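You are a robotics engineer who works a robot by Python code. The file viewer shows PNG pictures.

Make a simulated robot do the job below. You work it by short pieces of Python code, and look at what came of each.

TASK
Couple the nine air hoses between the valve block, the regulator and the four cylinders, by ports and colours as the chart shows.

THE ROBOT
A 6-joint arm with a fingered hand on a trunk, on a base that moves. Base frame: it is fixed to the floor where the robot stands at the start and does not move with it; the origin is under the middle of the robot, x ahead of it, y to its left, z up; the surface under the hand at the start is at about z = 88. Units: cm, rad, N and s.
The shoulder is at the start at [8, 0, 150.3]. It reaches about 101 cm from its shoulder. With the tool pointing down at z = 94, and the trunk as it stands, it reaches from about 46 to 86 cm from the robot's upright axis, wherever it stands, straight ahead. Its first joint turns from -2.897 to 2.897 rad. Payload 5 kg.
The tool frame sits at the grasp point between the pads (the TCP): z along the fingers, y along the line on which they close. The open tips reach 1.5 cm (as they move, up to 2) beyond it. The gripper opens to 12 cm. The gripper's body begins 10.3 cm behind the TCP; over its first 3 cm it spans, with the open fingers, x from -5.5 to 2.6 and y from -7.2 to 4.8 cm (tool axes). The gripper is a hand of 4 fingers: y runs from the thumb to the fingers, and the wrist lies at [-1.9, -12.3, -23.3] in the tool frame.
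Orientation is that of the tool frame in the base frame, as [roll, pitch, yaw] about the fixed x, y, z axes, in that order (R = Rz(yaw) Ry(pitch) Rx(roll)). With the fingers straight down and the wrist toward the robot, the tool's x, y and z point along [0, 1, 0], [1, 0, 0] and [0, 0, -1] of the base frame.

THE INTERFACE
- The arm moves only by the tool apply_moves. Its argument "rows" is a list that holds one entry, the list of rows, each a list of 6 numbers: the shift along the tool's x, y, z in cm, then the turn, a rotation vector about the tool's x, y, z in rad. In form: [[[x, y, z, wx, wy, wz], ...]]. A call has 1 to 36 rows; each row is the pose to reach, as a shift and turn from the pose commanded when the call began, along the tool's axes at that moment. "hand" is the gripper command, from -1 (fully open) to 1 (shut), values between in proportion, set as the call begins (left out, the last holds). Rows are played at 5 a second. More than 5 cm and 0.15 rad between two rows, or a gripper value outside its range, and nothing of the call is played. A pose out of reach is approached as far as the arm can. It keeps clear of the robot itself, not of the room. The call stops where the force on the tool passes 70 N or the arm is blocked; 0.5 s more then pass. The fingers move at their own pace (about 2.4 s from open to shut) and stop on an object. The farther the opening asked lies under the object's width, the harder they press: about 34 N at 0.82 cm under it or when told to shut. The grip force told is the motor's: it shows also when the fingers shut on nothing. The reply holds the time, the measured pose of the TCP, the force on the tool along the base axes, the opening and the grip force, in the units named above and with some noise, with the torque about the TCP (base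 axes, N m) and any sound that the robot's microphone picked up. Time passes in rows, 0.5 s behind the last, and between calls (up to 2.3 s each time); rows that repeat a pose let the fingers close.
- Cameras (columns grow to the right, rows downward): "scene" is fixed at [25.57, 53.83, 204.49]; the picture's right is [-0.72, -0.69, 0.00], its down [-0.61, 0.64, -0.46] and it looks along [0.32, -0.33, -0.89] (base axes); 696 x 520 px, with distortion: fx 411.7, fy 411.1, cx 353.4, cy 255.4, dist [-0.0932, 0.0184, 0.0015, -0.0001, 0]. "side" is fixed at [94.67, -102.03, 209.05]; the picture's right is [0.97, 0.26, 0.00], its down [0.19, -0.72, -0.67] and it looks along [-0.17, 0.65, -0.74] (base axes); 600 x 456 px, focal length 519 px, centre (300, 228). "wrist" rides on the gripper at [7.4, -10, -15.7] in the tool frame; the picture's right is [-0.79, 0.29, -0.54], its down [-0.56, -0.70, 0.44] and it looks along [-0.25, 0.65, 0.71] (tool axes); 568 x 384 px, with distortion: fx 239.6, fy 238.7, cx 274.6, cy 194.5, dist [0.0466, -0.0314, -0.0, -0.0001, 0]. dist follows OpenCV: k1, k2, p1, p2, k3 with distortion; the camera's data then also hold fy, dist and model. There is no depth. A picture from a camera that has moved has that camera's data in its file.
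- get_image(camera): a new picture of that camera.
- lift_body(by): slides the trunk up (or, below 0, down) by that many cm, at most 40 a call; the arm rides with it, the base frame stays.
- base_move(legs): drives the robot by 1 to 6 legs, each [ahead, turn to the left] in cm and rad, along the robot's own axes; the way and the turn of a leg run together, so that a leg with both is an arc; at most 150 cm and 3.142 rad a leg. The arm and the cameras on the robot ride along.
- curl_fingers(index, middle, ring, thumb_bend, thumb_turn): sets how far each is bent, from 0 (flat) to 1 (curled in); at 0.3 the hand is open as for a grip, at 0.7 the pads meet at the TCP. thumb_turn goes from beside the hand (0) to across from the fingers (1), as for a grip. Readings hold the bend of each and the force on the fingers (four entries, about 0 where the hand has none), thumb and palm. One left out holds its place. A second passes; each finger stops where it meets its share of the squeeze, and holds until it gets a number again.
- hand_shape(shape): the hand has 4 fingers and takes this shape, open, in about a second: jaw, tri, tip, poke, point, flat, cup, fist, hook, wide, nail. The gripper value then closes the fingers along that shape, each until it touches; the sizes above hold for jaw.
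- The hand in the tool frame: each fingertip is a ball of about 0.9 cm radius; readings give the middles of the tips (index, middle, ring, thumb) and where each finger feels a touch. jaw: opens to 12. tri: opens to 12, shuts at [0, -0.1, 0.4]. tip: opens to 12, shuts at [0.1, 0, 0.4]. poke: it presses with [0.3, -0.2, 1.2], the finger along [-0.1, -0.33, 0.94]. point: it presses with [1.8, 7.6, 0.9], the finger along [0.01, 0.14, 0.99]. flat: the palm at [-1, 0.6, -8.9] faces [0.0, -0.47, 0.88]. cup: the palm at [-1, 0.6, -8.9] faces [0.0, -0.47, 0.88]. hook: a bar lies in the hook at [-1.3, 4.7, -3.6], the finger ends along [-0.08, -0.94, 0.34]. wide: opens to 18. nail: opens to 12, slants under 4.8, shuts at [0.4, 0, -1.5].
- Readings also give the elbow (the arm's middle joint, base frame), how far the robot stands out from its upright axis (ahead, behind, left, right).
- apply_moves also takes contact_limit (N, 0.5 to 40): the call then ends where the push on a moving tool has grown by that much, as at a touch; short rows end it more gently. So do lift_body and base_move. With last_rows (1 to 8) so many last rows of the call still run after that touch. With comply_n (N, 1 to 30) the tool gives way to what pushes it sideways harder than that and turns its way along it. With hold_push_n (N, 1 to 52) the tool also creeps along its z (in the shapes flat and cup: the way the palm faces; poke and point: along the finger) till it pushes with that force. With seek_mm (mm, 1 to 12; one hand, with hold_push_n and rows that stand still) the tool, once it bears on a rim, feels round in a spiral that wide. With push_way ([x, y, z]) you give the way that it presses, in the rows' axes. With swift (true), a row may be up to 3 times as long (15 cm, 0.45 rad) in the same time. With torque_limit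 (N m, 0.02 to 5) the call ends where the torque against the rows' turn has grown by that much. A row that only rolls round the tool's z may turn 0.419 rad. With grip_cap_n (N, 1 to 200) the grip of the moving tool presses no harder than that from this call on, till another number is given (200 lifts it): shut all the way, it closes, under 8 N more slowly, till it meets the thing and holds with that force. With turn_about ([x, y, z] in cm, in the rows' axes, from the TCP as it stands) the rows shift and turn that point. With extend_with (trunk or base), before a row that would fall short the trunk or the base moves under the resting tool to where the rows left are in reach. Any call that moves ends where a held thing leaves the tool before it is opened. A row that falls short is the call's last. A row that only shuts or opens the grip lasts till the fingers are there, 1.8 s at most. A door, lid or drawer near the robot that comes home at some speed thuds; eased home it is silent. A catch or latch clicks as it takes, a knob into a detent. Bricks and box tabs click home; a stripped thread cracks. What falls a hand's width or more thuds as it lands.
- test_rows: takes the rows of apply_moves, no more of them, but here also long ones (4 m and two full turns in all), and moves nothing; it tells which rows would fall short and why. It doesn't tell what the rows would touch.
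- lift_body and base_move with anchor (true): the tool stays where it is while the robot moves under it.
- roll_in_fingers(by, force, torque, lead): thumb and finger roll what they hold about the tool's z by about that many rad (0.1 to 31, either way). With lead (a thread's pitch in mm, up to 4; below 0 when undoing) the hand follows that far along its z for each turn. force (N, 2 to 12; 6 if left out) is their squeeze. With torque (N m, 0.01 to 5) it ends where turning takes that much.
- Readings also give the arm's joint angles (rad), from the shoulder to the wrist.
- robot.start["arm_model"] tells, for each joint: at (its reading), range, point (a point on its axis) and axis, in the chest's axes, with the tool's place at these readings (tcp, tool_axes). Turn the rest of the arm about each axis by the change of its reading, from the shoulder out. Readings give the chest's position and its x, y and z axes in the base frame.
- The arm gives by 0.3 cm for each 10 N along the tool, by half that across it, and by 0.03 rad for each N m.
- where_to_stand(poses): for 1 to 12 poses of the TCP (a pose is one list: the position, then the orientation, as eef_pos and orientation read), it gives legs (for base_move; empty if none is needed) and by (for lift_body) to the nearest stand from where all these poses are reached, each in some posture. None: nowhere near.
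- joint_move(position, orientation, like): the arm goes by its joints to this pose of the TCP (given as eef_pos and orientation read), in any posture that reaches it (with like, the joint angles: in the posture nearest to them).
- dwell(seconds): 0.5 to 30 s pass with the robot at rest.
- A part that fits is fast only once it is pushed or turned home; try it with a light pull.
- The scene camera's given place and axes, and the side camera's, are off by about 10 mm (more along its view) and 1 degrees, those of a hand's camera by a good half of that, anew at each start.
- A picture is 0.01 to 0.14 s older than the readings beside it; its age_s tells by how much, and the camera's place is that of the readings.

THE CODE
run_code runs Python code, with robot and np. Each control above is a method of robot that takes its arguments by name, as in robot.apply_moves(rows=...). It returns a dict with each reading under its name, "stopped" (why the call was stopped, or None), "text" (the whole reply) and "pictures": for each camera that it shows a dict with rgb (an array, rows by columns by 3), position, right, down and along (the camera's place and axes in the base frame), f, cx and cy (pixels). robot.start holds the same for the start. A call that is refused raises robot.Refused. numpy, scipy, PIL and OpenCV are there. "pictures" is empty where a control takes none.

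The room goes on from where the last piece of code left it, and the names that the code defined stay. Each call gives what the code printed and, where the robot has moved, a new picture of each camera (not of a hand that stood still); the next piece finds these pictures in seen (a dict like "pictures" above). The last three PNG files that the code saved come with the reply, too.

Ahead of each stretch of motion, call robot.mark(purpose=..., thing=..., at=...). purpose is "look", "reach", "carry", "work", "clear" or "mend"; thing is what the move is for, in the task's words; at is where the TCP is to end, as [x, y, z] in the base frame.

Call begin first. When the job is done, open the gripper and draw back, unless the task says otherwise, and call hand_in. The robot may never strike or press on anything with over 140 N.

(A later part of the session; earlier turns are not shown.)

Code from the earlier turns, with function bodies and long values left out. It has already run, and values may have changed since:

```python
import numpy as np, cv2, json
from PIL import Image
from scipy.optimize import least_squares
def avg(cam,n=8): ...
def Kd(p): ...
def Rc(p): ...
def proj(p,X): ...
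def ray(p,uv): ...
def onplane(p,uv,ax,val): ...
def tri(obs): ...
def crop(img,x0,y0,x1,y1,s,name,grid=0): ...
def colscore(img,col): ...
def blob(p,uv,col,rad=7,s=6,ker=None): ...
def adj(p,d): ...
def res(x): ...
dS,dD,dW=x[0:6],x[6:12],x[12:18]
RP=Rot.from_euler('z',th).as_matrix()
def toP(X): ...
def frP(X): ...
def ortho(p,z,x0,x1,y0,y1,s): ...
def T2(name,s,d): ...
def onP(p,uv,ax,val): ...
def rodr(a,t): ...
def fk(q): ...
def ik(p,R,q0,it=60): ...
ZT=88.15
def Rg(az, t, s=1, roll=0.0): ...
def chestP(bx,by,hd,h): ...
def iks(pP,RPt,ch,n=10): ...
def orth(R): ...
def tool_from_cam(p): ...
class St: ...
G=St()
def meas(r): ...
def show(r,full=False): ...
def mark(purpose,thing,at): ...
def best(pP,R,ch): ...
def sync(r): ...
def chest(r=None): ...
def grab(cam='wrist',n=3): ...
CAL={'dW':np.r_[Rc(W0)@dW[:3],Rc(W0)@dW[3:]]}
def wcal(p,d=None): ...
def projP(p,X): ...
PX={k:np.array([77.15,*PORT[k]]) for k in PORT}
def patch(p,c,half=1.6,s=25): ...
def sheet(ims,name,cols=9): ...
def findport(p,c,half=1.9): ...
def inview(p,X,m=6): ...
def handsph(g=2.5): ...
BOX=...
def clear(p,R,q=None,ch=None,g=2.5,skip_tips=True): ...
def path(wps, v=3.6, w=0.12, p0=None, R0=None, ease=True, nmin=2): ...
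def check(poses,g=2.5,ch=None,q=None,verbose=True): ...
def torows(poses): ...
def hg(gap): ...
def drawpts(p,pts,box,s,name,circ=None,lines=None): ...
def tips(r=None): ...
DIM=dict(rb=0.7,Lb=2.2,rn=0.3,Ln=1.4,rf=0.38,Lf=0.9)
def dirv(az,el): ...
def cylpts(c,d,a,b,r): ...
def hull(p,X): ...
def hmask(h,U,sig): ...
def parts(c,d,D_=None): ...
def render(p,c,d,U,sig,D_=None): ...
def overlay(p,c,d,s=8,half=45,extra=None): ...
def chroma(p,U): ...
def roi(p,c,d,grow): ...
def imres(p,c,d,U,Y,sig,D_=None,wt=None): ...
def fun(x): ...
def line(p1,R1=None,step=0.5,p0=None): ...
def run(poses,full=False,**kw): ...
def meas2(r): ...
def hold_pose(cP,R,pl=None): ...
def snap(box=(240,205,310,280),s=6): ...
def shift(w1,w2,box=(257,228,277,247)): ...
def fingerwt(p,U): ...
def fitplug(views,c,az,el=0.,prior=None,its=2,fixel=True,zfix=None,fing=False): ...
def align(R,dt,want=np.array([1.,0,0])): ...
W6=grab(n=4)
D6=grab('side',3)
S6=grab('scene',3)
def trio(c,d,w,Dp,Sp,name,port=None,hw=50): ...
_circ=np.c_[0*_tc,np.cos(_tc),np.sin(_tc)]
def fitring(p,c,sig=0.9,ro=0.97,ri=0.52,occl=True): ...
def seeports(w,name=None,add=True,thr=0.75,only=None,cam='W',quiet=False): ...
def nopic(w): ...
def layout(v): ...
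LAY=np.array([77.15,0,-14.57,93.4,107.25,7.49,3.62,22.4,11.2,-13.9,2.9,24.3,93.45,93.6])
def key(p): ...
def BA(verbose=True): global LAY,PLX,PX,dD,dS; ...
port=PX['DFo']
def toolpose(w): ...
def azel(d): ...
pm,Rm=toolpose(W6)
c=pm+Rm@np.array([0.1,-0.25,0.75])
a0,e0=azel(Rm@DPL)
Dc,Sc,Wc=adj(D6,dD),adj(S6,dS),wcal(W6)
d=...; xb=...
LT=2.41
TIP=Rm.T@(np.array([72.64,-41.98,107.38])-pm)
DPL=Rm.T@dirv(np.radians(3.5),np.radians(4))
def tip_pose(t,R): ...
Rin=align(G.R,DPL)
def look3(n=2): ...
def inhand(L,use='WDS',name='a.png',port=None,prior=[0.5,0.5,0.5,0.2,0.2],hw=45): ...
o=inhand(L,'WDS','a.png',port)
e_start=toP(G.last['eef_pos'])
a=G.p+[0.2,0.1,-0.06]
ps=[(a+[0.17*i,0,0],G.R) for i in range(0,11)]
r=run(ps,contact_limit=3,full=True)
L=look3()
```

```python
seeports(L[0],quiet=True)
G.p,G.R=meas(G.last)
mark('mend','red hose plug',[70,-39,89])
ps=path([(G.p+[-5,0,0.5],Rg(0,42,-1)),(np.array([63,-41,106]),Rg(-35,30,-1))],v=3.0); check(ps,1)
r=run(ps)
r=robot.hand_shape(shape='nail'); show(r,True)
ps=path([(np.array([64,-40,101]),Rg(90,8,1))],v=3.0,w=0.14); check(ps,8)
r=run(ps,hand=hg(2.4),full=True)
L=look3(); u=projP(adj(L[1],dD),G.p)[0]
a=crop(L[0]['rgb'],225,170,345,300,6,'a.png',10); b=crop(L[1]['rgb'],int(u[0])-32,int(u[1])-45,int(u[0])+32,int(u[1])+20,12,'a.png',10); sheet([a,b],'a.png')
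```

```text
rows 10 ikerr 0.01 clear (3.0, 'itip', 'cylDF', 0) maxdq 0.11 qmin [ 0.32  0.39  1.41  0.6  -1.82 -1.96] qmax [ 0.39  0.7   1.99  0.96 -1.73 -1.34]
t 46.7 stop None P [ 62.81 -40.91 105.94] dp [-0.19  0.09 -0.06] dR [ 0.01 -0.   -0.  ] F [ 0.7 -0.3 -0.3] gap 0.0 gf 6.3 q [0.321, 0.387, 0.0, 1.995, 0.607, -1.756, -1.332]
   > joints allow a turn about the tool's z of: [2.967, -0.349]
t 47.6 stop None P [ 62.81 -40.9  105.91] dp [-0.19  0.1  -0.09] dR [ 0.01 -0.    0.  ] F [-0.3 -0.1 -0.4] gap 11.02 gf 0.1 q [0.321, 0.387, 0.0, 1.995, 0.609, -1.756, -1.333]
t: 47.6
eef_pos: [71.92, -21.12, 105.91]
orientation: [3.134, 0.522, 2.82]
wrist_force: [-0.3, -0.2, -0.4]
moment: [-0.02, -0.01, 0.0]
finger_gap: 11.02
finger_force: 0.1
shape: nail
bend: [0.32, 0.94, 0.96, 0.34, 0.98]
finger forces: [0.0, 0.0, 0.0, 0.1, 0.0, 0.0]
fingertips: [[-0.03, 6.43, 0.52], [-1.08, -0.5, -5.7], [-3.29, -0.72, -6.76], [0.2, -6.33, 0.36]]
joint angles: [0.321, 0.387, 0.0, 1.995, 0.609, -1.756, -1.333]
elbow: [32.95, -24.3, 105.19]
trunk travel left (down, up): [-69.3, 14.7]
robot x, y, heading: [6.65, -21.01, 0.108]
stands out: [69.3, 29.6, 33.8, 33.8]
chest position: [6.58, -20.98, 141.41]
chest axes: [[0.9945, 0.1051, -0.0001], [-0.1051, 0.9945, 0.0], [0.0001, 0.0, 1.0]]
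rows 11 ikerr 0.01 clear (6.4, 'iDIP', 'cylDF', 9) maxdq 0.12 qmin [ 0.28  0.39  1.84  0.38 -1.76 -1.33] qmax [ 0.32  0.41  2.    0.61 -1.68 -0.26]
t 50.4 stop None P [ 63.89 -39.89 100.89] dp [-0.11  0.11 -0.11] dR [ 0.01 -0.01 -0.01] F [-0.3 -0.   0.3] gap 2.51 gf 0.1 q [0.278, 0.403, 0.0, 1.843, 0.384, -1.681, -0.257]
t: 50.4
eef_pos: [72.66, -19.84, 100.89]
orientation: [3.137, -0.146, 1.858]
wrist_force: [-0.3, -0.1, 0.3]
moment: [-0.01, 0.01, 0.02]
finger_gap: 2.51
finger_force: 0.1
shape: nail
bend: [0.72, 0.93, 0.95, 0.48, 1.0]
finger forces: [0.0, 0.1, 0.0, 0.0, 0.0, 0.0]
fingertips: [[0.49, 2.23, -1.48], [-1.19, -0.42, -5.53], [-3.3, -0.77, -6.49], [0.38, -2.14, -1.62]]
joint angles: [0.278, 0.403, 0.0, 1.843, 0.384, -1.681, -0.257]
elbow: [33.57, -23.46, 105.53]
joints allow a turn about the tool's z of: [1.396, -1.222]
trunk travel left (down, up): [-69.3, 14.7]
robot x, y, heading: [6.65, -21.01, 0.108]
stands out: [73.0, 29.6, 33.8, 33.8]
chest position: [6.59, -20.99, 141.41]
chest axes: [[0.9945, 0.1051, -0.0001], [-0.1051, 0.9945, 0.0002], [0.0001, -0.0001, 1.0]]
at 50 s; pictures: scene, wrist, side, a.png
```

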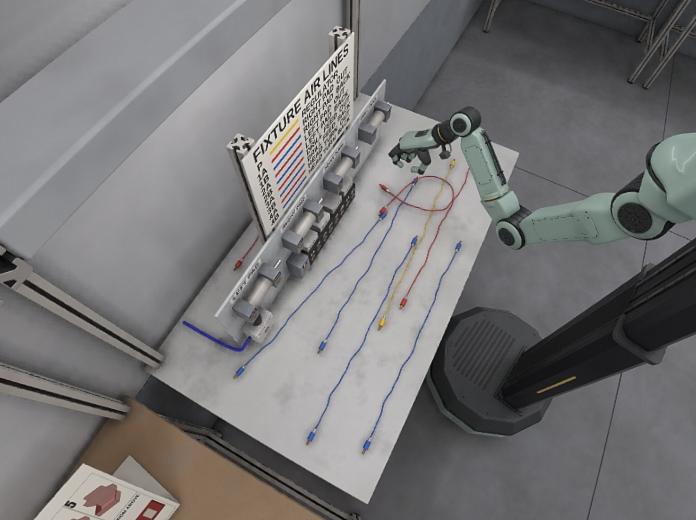

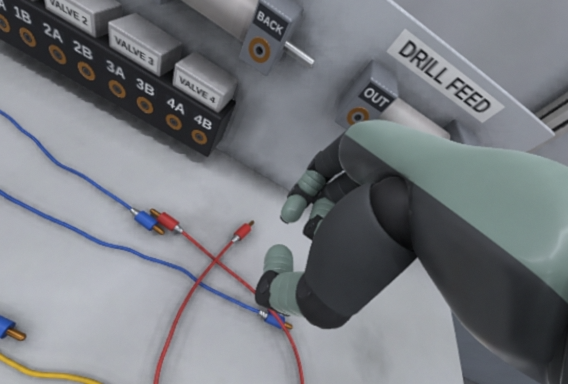

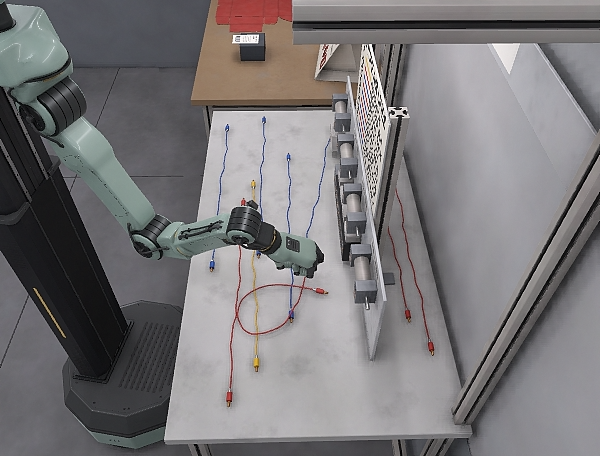

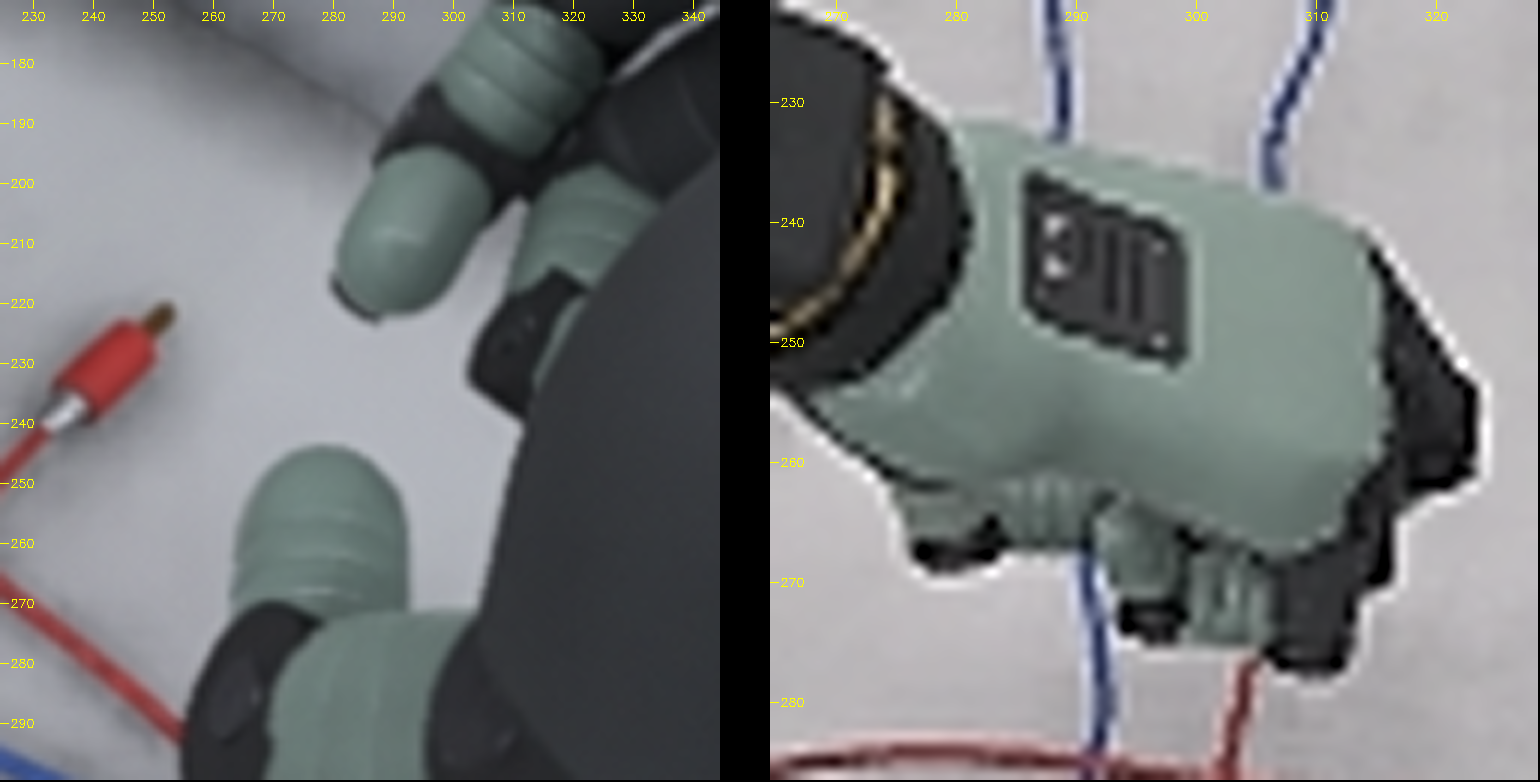

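```python
seeports(L[0],quiet=True); x=BA(False); print(CAL['dW'],LAY)
ZP=88.72
def findplug(L,c,az,use='WDS',name='a.png',fing=True,hw=30):
    w,Dp,Sp=L; cams={'W':(wcal(w),0.9,5) if w else None,'D':(adj(Dp,dD),0.7,3) if Dp else None,'S':(adj(Sp,dS),0.8,3) if Sp else None}
    c=np.r_[c[:2],ZP]; xs={}
    for k in use:
        x=fitplug([cams[k]],c,np.radians(az),zfix=ZP,fing=fing,its=3); xs[k]=x; print(k,x[:2],np.degrees(x[3]).round(1),end=' | ')
    x=fitplug([cams[k] for k in use],xs[use[0]][:3],xs[use[0]][3],zfix=ZP,fing=fing) if len(use)>1 else xs[use]; print('all',x[:2],np.degrees(x[3]).round(1))
    if name: sheet([overlay(cams[k][0],x[:3],dirv(x[3],0),*((int(300/hw),hw) if k=='W' else (15,20))) for k in use],name)
    return x[:3],float(np.degrees(x[3]))
def pix(cam,L,uv,z=None):
    p={'W':lambda:wcal(L[0]),'D':lambda:adj(L[1],dD),'S':lambda:adj(L[2],dS)}[cam](); return toP(onplane(p,uv,2,ZP if z is None else z))[0]
c,az=findplug(L,pix('W',L,(242,231.5)),-15)
NT=np.array([0.43,0.03,-1.53])
def grasp_pose(c,az,t=30,s=1,roll=0,back=0.45,h=1.0):
    R=Rg(az,t,s,roll); d=dirv(np.radians(az),0); b=np.r_[c[:2],ZT+h]-back*d; return b-R@NT,R
ZT=88.07; BOX['table']=(32.4,103.4,-79.5,50,84,ZT)
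def handsph(g=2.5):
    h=g/2
    return np.array([(0.45,h+0.9,-1.5,0.9),(0.6,h+3.0,-2.0,1.0),(0.9,4.6+h*0.6,-4.2,1.15),(1.1,4.6,-6.5,1.2),(1.3,3.6,-9,1.5),
    (-1.3,4.0,-4.6,1.1),(-1.3,1.5,-3.9,1.0),(-1.2,-0.4,-5.5,0.9),(-3.5,3.7,-5.3,1.1),(-3.4,1.1,-4.8,1.0),(-3.3,-0.9,-6.5,0.9),
    (-4.3,2.3,-10,1.7),(-4.2,-1.5,-13,1.8),(-1.5,0.5,-12,3.3),(-2,-4.5,-15,4.0),
    (0.4,-h-0.9,-1.6,0.9),(0.4,-h-3.2,-1.9,1.1),(0.5,-4.6-h*0.5,-5,1.5),(0.5,-4.6,-10,2.3),
    (-1.94,-8.1,-17.7,4.5),(-1.94,-12.3,-23.3,6.5),(7.6,-10.5,-16.3,1.8),(4.5,-9.5,-17,1.0)])
G.p,G.R=toolpose(L[0])
tgt,Rgr=grasp_pose(c,az)
ps=path([(tgt+[-3,0,8],Rg(30,22,1)),(tgt+[0,0,3],Rgr)],v=3.0,w=0.14); e,wst,qs=check(ps,2.4)
print(clear(tgt,Rgr,g=2.4))
if e<0.3 and wst[0]>1: r=run(ps)
```

```text
[-0.27  0.1  -0.08 -0.01  0.01 -0.  ] [ 77.08   0.   -14.54  93.58 107.3    7.46   3.58  22.41  11.15 -13.82   2.88  24.37  93.57  93.63]
W [ 70.42 -38.68] -18.9 | D [ 70.26 -38.75] -21.0 | S [ 70.3  -38.75] -16.4 | all [ 70.4  -38.68] -18.8
rows 16 ikerr 0.0 clear (3.1, 'cam', 'cylHT', 15) maxdq 0.17 qmin [-0.2   0.24  1.4  -0.78 -1.68 -0.26] qmax [ 0.28  0.41  1.9   0.38 -1.39  2.  ]
(0.2, 'tIP', 'table')
t 54.1 stop None P [ 70.16 -38.67  90.46] dp [-0.2  -0.03 -0.07] dR [-0.01 -0.    0.  ] F [-0.7 -0.5 -0.1] gap 2.52 gf 0.1 q [-0.201, 0.398, 0.0, 1.414, -0.78, -1.564, 1.991]
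   > joints allow a turn about the tool's z of: [1.222, -4.712]
at 54 s; pictures: scene, wrist, side, a.png
```

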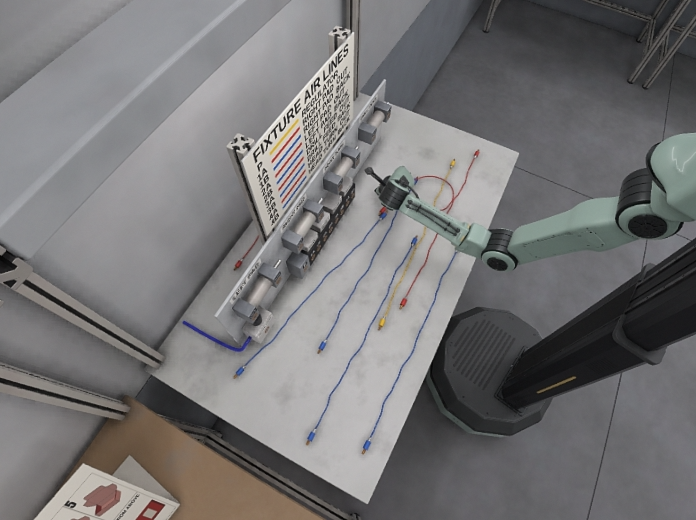

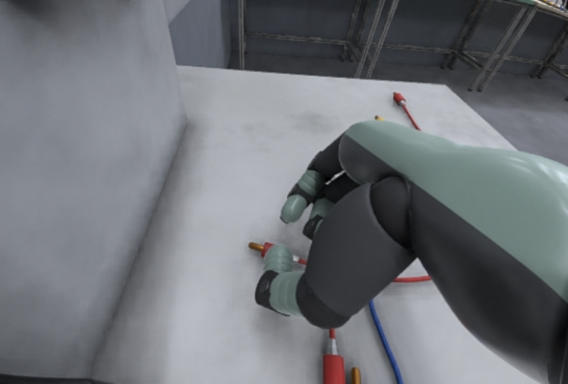

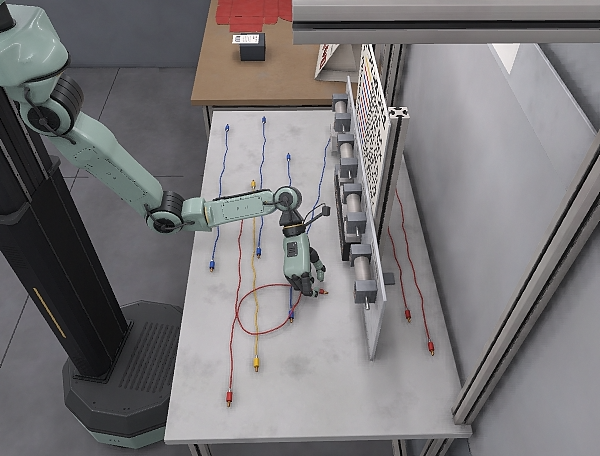

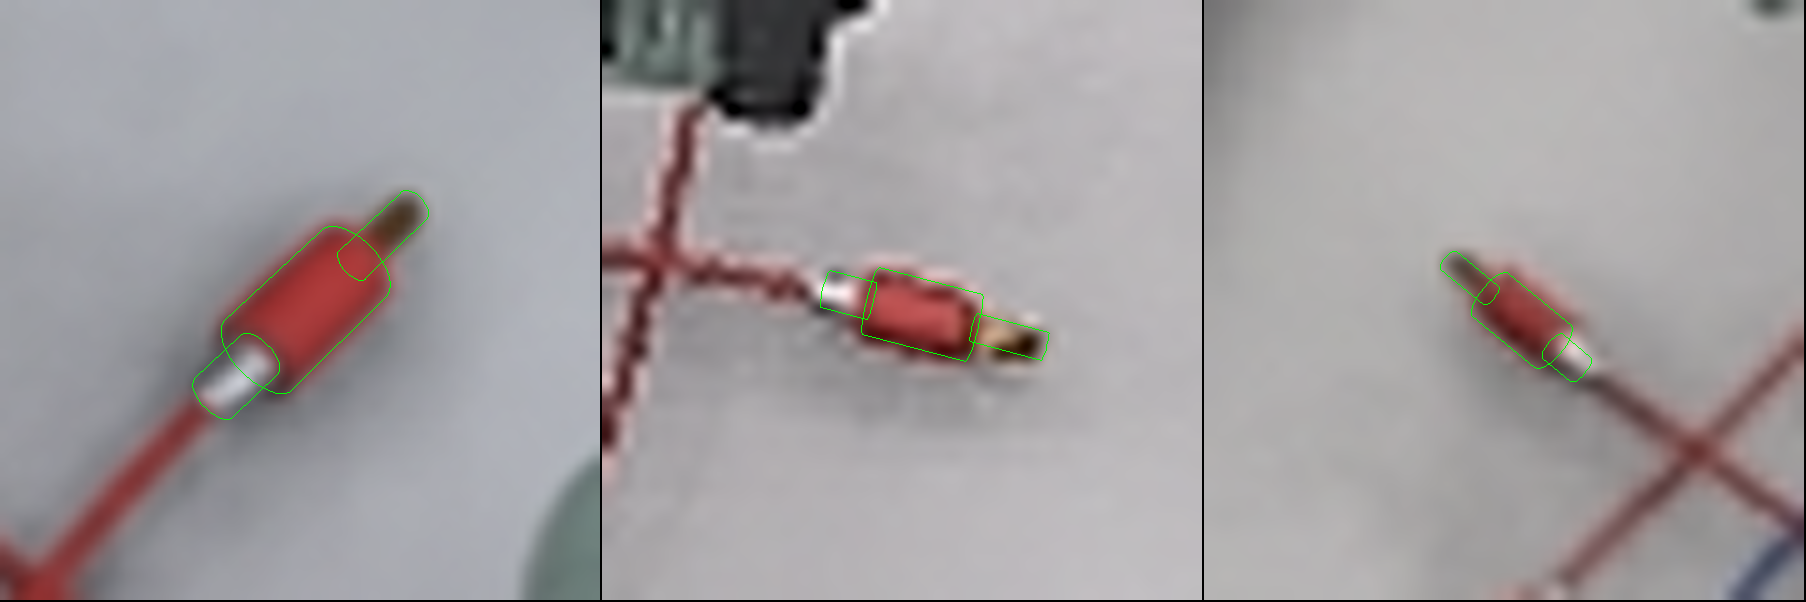

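```python
def resync(a=1.0):
    p,R=meas(G.last); G.p=G.p+a*(p-G.p)
    if a>0.9: G.R=R
resync(0.8)
mark('reach','red hose plug',tgt)
down=[float(v) for v in Rgr.T@np.array([0,0,-1.])]
r=run(path([(tgt+[0,0,0.35],Rgr)],v=1.2))
r=run([(G.p,G.R)]*6,hold_push_n=3,push_way=down,full=True); print(tips()[[0,3]])
wa,a=snap((235,195,325,290),5)
r=run([(G.p,G.R)]*7,hand=1.0,grip_cap_n=5,hold_push_n=3,push_way=down,full=True)
wb,b=snap((235,195,325,290),5)
r=run([(G.p+[0,0,h],G.R) for h in (0.6,1.4,2.2)],full=True)
wc,c_=snap((235,195,325,290),5)
sheet([a,b,c_],'tmp.png')
```

```text
t 55.3 stop None P [ 70.36 -38.62  88.02] dp [0.01 0.02 0.14] dR [-0.01  0.    0.01] F [-0.1 -0.4 -0.5] gap 2.52 gf 0.0 q [-0.202, 0.398, 0.0, 1.34, -0.782, -1.51, 2.042]
   > joints allow a turn about the tool's z of: [1.222, -1.571]
t 56.9 stop None P [ 70.35 -38.68  87.58] dp [0. 0. 0.] dR [0. 0. 0.] F [-0.6 -0.7  2.1] gap 2.45 gf 0.0 q [-0.201, 0.401, 0.0, 1.323, -0.784, -1.503, 2.047]
t: 56.9
eef_pos: [78.5, -16.82, 87.58]
orientation: [3.133, -0.519, -0.025]
wrist_force: [-0.4, -0.8, 2.1]
mean force: [0.24, -0.09, 1.32]
moment: [-0.04, 0.14, 0.01]
finger_gap: 2.45
finger_force: 0.0
shape: nail
bend: [0.72, 0.93, 0.95, 0.48, 1.0]
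finger forces: [0.1, 0.1, 0.1, 0.1, 0.1, 0.0]
fingertips: [[0.49, 2.23, -1.48], [-1.11, -0.41, -5.46], [-3.3, -0.77, -6.49], [0.38, -2.14, -1.62]]
joint angles: [-0.201, 0.401, 0.0, 1.323, -0.784, -1.503, 2.047]
elbow: [33.17, -14.15, 105.62]
joints allow a turn about the tool's z of: [1.222, -1.571]
trunk travel left (down, up): [-69.3, 14.7]
robot x, y, heading: [6.65, -21.01, 0.108]
stands out: [73.3, 29.6, 33.8, 33.8]
chest position: [6.55, -20.97, 141.41]
chest axes: [[0.9945, 0.1051, 0.0001], [-0.1051, 0.9945, 0.0], [-0.0001, 0.0, 1.0]]
[[ 69.36 -40.68  89.12]
 [ 70.58 -36.48  89.16]]
t 59.1 stop None P [ 70.34 -38.66  87.57] dp [0. 0. 0.] dR [0. 0. 0.] F [-0.4 -1.2  2.8] gap 0.61 gf 5.1 q [-0.201, 0.398, 0.0, 1.326, -0.782, -1.499, 2.049]
t: 59.1
eef_pos: [78.48, -16.81, 87.57]
orientation: [3.137, -0.523, -0.027]
wrist_force: [0.0, -1.3, 2.8]
mean force: [-0.21, -1.04, 2.65]
moment: [0.0, -0.01, 0.02]
finger_gap: 0.61
finger_force: 5.1
shape: nail
bend: [0.74, 0.99, 1.0, 0.48, 1.0]
finger forces: [5.6, 0.0, 0.0, 0.1, 5.1, 0.1]
fingertips: [[0.58, 1.06, -1.4], [-1.15, -0.34, -6.72], [-3.33, -0.71, -7.66], [0.28, -1.59, -1.62]]
touch: [[0.34, 0.53, -1.22], -, -, [0.21, -0.88, -1.39]]
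joint angles: [-0.201, 0.398, 0.0, 1.326, -0.782, -1.499, 2.049]
elbow: [33.12, -14.36, 105.14]
joints allow a turn about the tool's z of: [1.222, -1.571]
trunk travel left (down, up): [-69.3, 14.7]
robot x, y, heading: [6.65, -21.01, 0.108]
stands out: [73.1, 29.6, 33.8, 33.8]
chest position: [6.54, -20.98, 141.41]
chest axes: [[0.9945, 0.1051, 0.0002], [-0.1051, 0.9945, 0.0], [-0.0002, -0.0001, 1.0]]
t 60.0 stop None P [ 70.36 -38.61  89.45] dp [ 0.03  0.05 -0.32] dR [0. 0. 0.] F [1.  0.1 0.1] gap 0.52 gf 4.8 q [-0.201, 0.4, 0.0, 1.384, -0.778, -1.543, 2.007]
t: 60.0
eef_pos: [78.49, -16.75, 89.45]
orientation: [3.137, -0.523, -0.027]
wrist_force: [0.9, 0.4, 0.1]
moment: [-0.03, 0.02, -0.02]
finger_gap: 0.52
finger_force: 4.8
shape: nail
bend: [0.74, 0.99, 1.0, 0.48, 1.0]
finger forces: [4.4, 0.0, 0.1, 0.1, 4.5, 0.0]
fingertips: [[0.58, 1.06, -1.4], [-1.15, -0.34, -6.72], [-3.33, -0.71, -7.66], [0.2, -1.54, -1.61]]
touch: [[0.41, 0.41, -1.17], -, -, [0.23, -0.85, -1.44]]
joint angles: [-0.201, 0.4, 0.0, 1.384, -0.778, -1.543, 2.007]
elbow: [33.02, -14.29, 105.3]
joints allow a turn about the tool's z of: [1.222, -4.712]
trunk travel left (down, up): [-69.3, 14.7]
robot x, y, heading: [6.65, -21.01, 0.108]
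stands out: [73.1, 29.6, 33.8, 33.8]
chest position: [6.58, -20.97, 141.41]
chest axes: [[0.9945, 0.1051, -0.0001], [-0.1051, 0.9945, 0.0], [0.0001, 0.0, 1.0]]
at 60 s; pictures: scene, wrist, side, tmp.png
```

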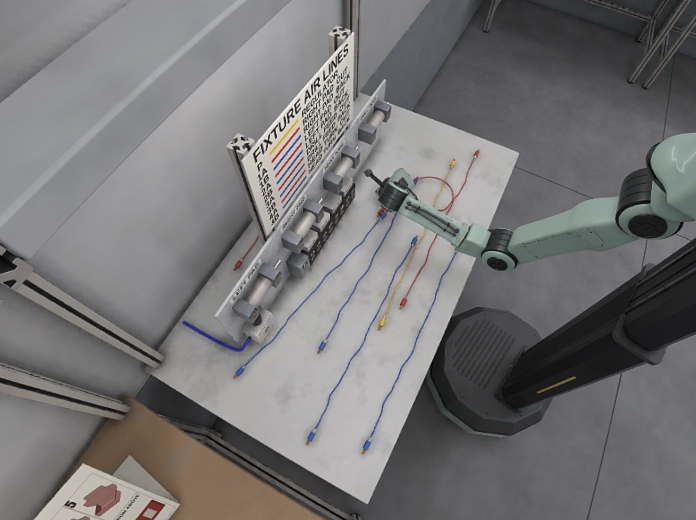

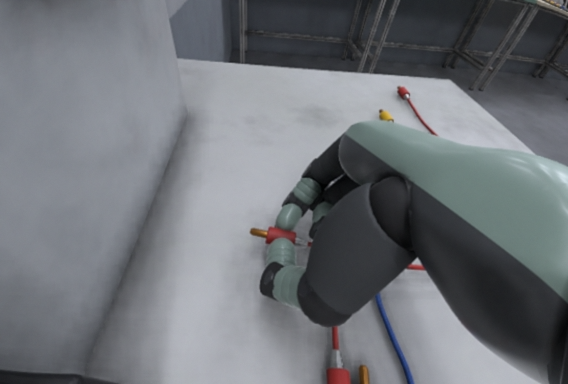

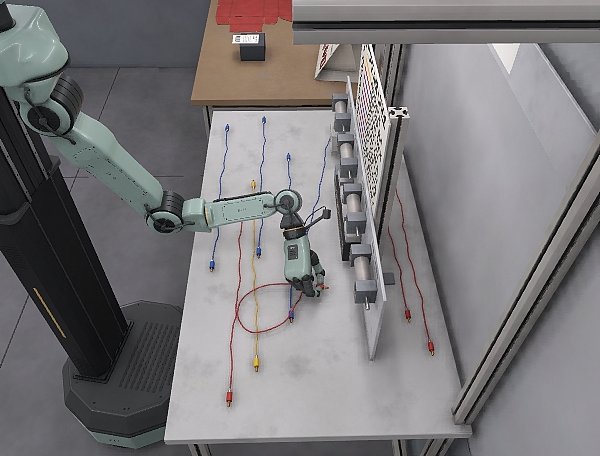

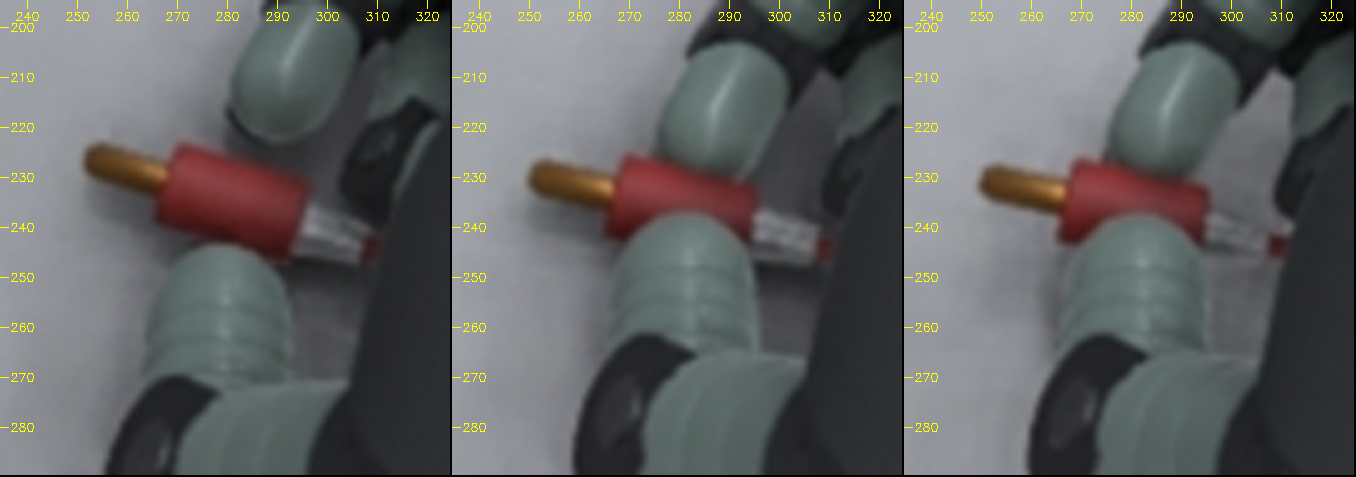

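```python
resync(1.0); G.R=Rgr
r=run([(G.p+[0,0,0.1*i],G.R) for i in range(1,9)],hand=1.0,grip_cap_n=14,full=True)
wd,d_=snap((235,195,325,290),7); 
sheet([crop(wc['rgb'],235,195,325,290,7,'tmp.png',10),d_],'tmp.png')
```

```text
t 62.1 stop None P [ 70.41 -38.52  90.42] dp [0.05 0.09 0.17] dR [-0.    0.    0.01] F [-0.7 -0.3 -0.6] gap 0.5 gf 13.8 q [-0.201, 0.403, 0.0, 1.403, -0.778, -1.557, 1.993]
t: 62.1
eef_pos: [78.51, -16.65, 90.42]
orientation: [3.137, -0.523, -0.027]
wrist_force: [-0.6, -0.5, -0.6]
moment: [0.0, -0.01, 0.01]
finger_gap: 0.5
finger_force: 13.8
shape: nail
bend: [0.75, 1.0, 1.0, 0.48, 1.0]
finger forces: [12.1, 0.0, 0.0, 0.0, 12.4, 0.1]
fingertips: [[0.49, 0.98, -1.43], [-1.2, -0.39, -7.0], [-3.26, -0.52, -7.76], [0.26, -1.61, -1.64]]
touch: [[0.34, 0.42, -1.14], -, -, [0.31, -0.92, -1.19]]
joint angles: [-0.201, 0.403, 0.0, 1.403, -0.778, -1.557, 1.993]
elbow: [33.02, -14.29, 105.3]
joints allow a turn about the tool's z of: [1.222, -4.712]
trunk travel left (down, up): [-69.3, 14.7]
robot x, y, heading: [6.65, -21.01, 0.108]
stands out: [73.1, 29.6, 33.8, 33.8]
chest position: [6.57, -20.97, 141.41]
chest axes: [[0.9945, 0.1051, 0.0], [-0.1051, 0.9945, 0.0], [0.0, 0.0, 1.0]]
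at 62 s; pictures: scene, wrist, side, tmp.png
```

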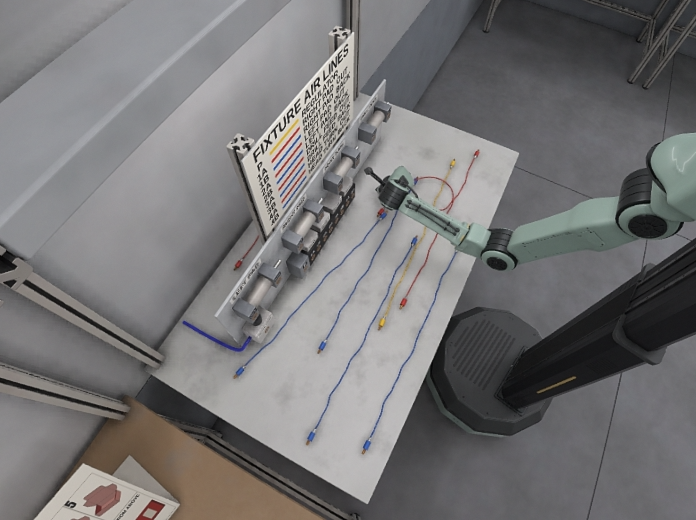

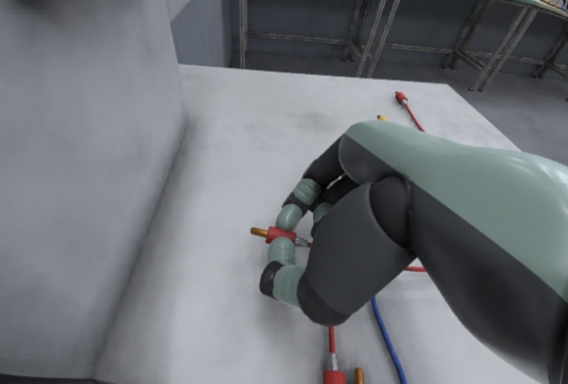

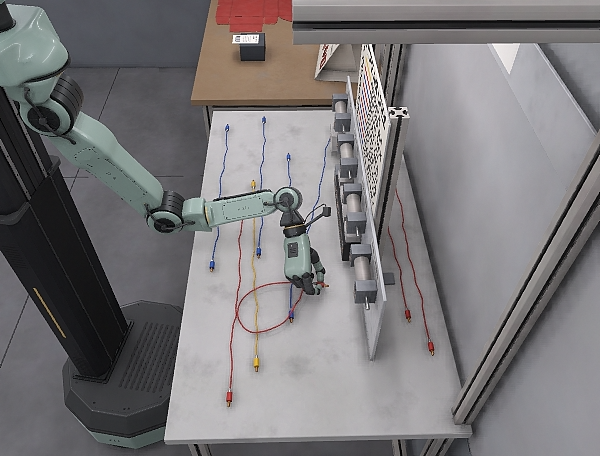

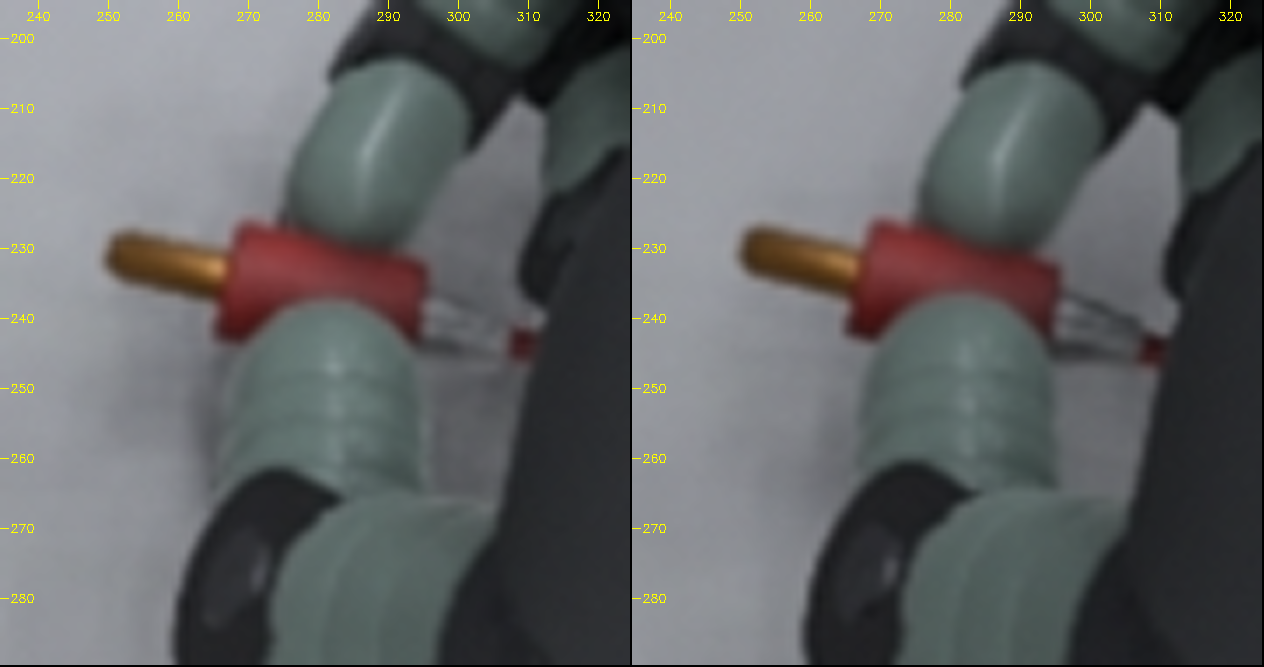

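```python
DPL=np.array([np.cos(np.radians(30)),0,np.sin(np.radians(30))]); TIP=np.array([0.3,-0.25,-1.1])+LT*DPL
L=look3(); inhand(L,'W',None); o=inhand(L,'WD','a.png')
def take(o):
    global TIP,DPL
    G.p,G.R=o[0].copy(),o[1].copy(); TIP=o[1].T@(o[2]-o[0]); DPL=o[1].T@o[3]; print('TIP',TIP,'DPL',DPL,'t',np.degrees(np.arctan2(DPL[2],abs(DPL[0]))).round(1))
take(o); port=PX['DFo']
Rin=align(Rg(0,30,1),DPL)
ps=path([(G.p+[-0.5,0,6],None),(tip_pose(port-[5,0,1],Rin),Rin),(tip_pose(port-[2.0,0,0],Rin),Rin)],v=3.0); e,wst,qs=check(ps,1)
print(clear(tip_pose(port+[1.4,0,0],Rin),Rin,g=1))
```

```text
W az,el [-20.4  -8.3] tip [ 72.56 -39.33  91.45] tool c [ 0.49 -0.15 -1.24] 
WD az,el [-20.1  -7.8] tip [ 72.57 -39.29  91.52] tool c [ 0.51 -0.19 -1.28] 
TIP [ 2.42 -0.12  0.19] DPL [0.79 0.03 0.61] t 37.8
rows 9 ikerr 0.01 clear (3.5, 'cam', 'cylHT', 0) maxdq 0.1 qmin [-0.2   0.34  1.4  -0.78 -1.56  1.45] qmax [-0.04  0.41  1.89 -0.54 -1.49  1.99]
(0.3, 'iDIP', 'cylDF')
at 62 s; pictures: a.png
```

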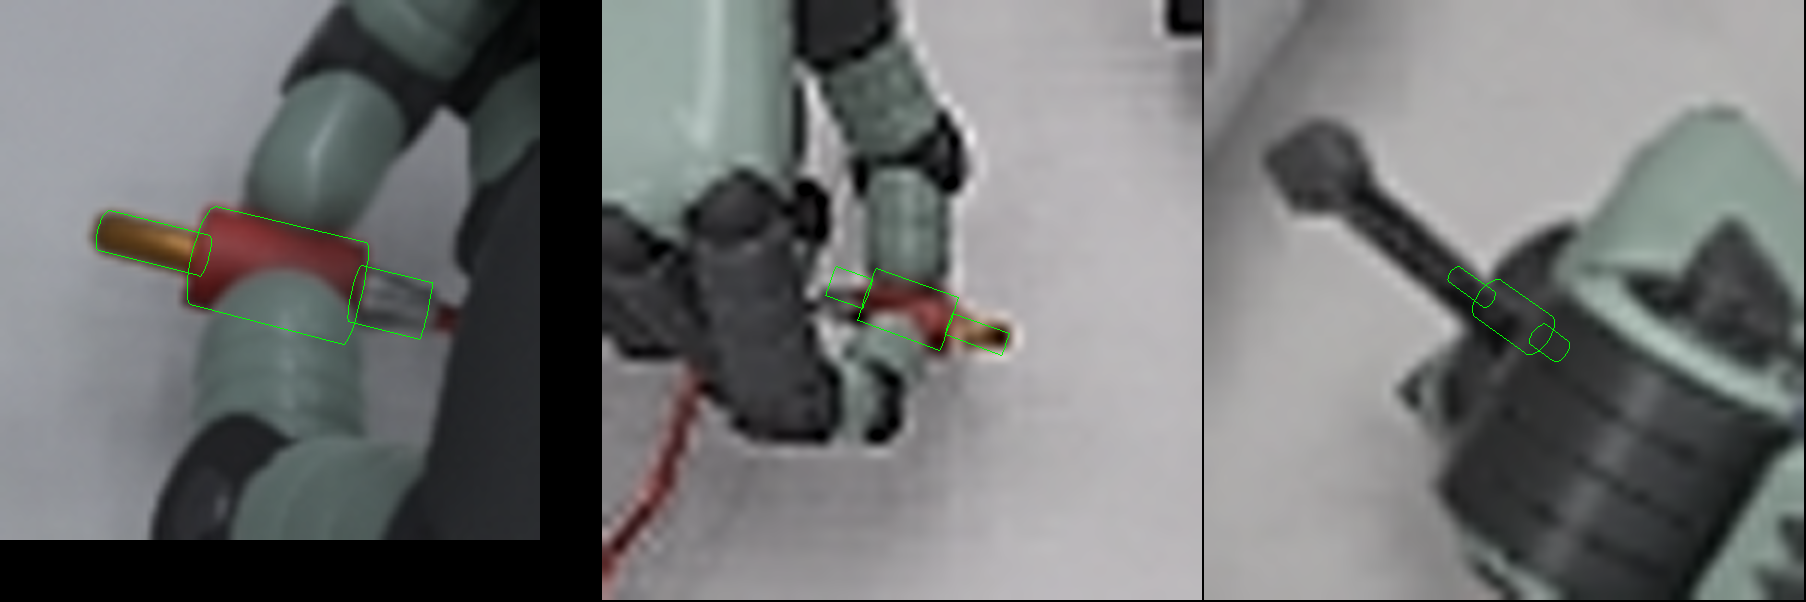

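```python
def parts(c,d,D_=None):
    D_=D_ or DIM; h=D_['Lb']/2; e=h+D_['Ln']
    return [cylpts(c,d,-h,h,D_['rb']),np.vstack([cylpts(c,d,h,e-0.18,D_['rn']),cylpts(c,d,e-0.06,e,0.6*D_['rn'])]),np.vstack([cylpts(c,d,-h-0.01,-h,D_['rf']),cylpts(c,d,-h-D_['Lf'],-h,0.65*D_['rf'])])]
p=wcal(wa); x=np.r_[70.4,-38.68,np.radians(-18.8),0.65,2.02,0.27,1.4]
for it in range(2):
    U=roi(p,np.r_[x[:2],ZP],dirv(x[2],0),4); Y=chroma(p,U); wt=fingerwt(p,U)
    x=least_squares(lambda x: imres(p,np.r_[x[:2],ZP],dirv(x[2],0),U,Y,0.9,dict(DIM,rb=x[3],Lb=x[4],rn=x[5],Ln=x[6]),wt)/0.03,x,x_scale=0.1,loss='soft_l1').x
print(x[:2],np.degrees(x[2]),x[3:].round(3)); DIM.update(rb=x[3],Lb=x[4],rn=x[5],Ln=x[6]); LT=DIM['Lb']/2+DIM['Ln']
im0=overlay(p,np.r_[x[:2],ZP],dirv(x[2],0),8,40)
def fit2d(view,c,d,fing=True,its=3):
    # pose in the picture's plane only: two shifts across the line of sight and a turn about it
    p,sig,g=view; v=c-toP(p['position']); v/=np.linalg.norm(v); e1=d-(d@v)*v; e1/=np.linalg.norm(e1); e2=np.cross(v,e1); x=np.zeros(3)
    f=lambda x:(c+x[0]*e1+x[1]*e2,rodr(v,x[2])@d)
    for it in range(its):
        U=roi(p,*f(x),g); Y=chroma(p,U); wt=fingerwt(p,U) if fing else None
        x=least_squares(lambda x:np.r_[imres(p,*f(x),U,Y,sig,wt=wt)/0.03,x/[0.4,0.4,0.15]],x,x_scale=0.1,loss='soft_l1').x
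    return f(x)
CY=np.array([0.36,-0.24,-1.12])   # where the body's middle usually sits in the tool frame
def inhand(L,use='WD',name='a.png',port=None,hw=45,sdir=0.08,c_t=None,d_t=None,quiet=False):
    w,Dp,Sp=L; pm,Rm=toolpose(w); d_t=DPL if d_t is None else d_t; d=Rm@d_t; c=pm+Rm@(TIP-LT*DPL if c_t is None else c_t)
    V={'W':(wcal(w),0.9,4),'D':(adj(Dp,dD),0.7,3) if Dp else None,'S':(adj(Sp,dS),0.8,3) if Sp else None}
    dprior=d.copy(); cpr=pm+Rm@CY
    for it in range(2):
        ob=[]
        for k in use:
            ck,dk=fit2d(V[k],c,d); ss=(-0.6,2.2) if k=='W' else (0.2,2.0)
            ob.append((V[k][0],ss,projP(V[k][0],[ck+s*dk for s in ss]),{'W':0.35,'D':0.45,'S':0.45}[k]))
        def fun(x):
            dd=dirv(x[3],x[4]); r=[((projP(p,[x[:3]+s*dd for s in ss])-uv)/sg).ravel() for p,ss,uv,sg in ob]
            e=x[:3]-cpr; e=e-(e@dd)*dd*0.8
            return np.concatenate(r+[e/0.15,(dd-dprior)/sdir])
        s=least_squares(fun,np.r_[c,azel(d)]); c=s.x[:3]; d=dirv(*s.x[3:])
    tip=c+LT*d
    if not quiet: print(use,'az,el',np.degrees(s.x[3:]).round(1),'tip',tip,'tool c',Rm.T@(c-pm),'res',np.abs(s.fun).max().round(1),'' if port is None else ('tip-port',(tip-port).round(2)))
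    if name:
        ex=[] if port is None else [port+rr*_circ[list(range(36))+[0]] for rr in (0.3,0.97)]
        sheet([overlay(V[k][0],c,d,*((6,hw) if k=='W' else (14,19)),ex) for k in use],name)
    return pm,Rm,tip,d
D30=np.array([np.cos(np.radians(30)),0,np.sin(np.radians(30))])
inhand(L,'W',None,c_t=CY,d_t=D30); o=inhand(L,'WD','b.png',c_t=CY,d_t=D30); Image.fromarray(im0).save('a.png')
```

```text
[ 70.3  -38.84] -17.759949915328132 [0.66 2.16 0.25 1.32]
W az,el [-15.9  -1.6] tip [ 72.63 -39.21  91.65] tool c [ 0.46 -0.1  -1.16] res 0.9 
WD az,el [-16.6  -2.4] tip [ 72.62 -39.22  91.63] tool c [ 0.46 -0.12 -1.18] res 0.8
at 62 s; pictures: b.png, a.png
```

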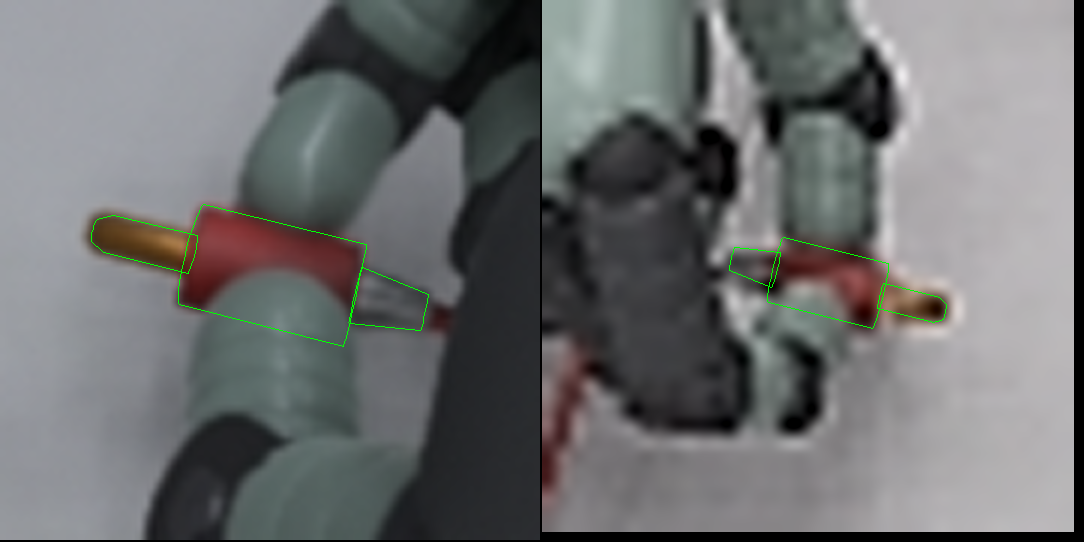

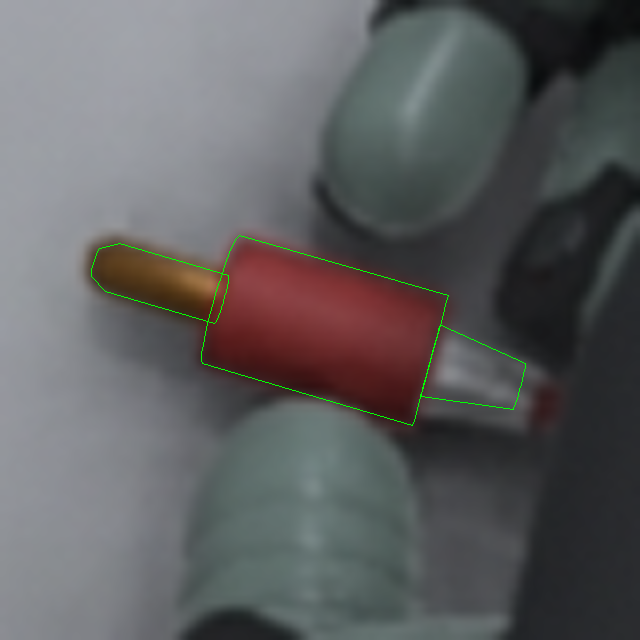

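```python
DIM.update(Ln=1.36,rn=0.26); LT=DIM['Lb']/2+DIM['Ln']; CY=np.array([0.42,-0.16,-1.16])
take(o); Rin=align(Rg(0,30,1),DPL)
ps=path([(G.p+[-0.5,0,6],None),(tip_pose(port-[4,0,1],Rin),Rin),(tip_pose(port-[1.5,0,0],Rin),Rin)],v=3.0); e,wst,qs=check(ps,1)
mark('carry','red hose plug',port-[1,0,0])
r=run(ps)
L=look3(); o=inhand(L,'WD','a.png',port,hw=60)
crop(L[0]['rgb'],200,190,320,290,8,'b.png',10)
print(toP(L[0]['position']))
X,q=fitring(wcal(L[0]),port); print(X-port,q)
```

```text
TIP [ 2.49 -0.19  0.11] DPL [ 0.84 -0.03  0.54] t 32.4
rows 9 ikerr 0.01 clear (3.4, 'cam', 'cylHT', 0) maxdq 0.09 qmin [-0.2   0.37  1.4  -0.78 -1.61  1.46] qmax [-0.07  0.49  1.81 -0.6  -1.56  1.99]
t 64.4 stop None P [ 73.34 -41.87 106.02] dp [-0.08  0.11 -0.04] dR [-0.    0.   -0.01] F [-0.  -0.1 -1.1] gap 0.5 gf 9.7 q [-0.079, 0.489, 0.0, 1.731, -0.607, -1.607, 1.473]
   > touch: [[0.34, 0.4, -1.11], -, -, [0.3, -0.88, -1.25]]
   > joints allow a turn about the tool's z of: [0.698, -3.665]
WD az,el [-1.8 -1.8] tip [ 75.42 -41.91 107.3 ] tool c [ 0.36 -0.14 -1.23] res 0.7 ('tip-port', array([-1.66, -0.05, -0.01]))
[ 71.52 -32.05 123.41]
[ 0.   -0.29 -0.17] (np.float64(41.1764609054146), np.float64(0.8870892492005071), np.float64(1.0))
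at 65 s; pictures: scene, wrist, side, a.png, b.png
```

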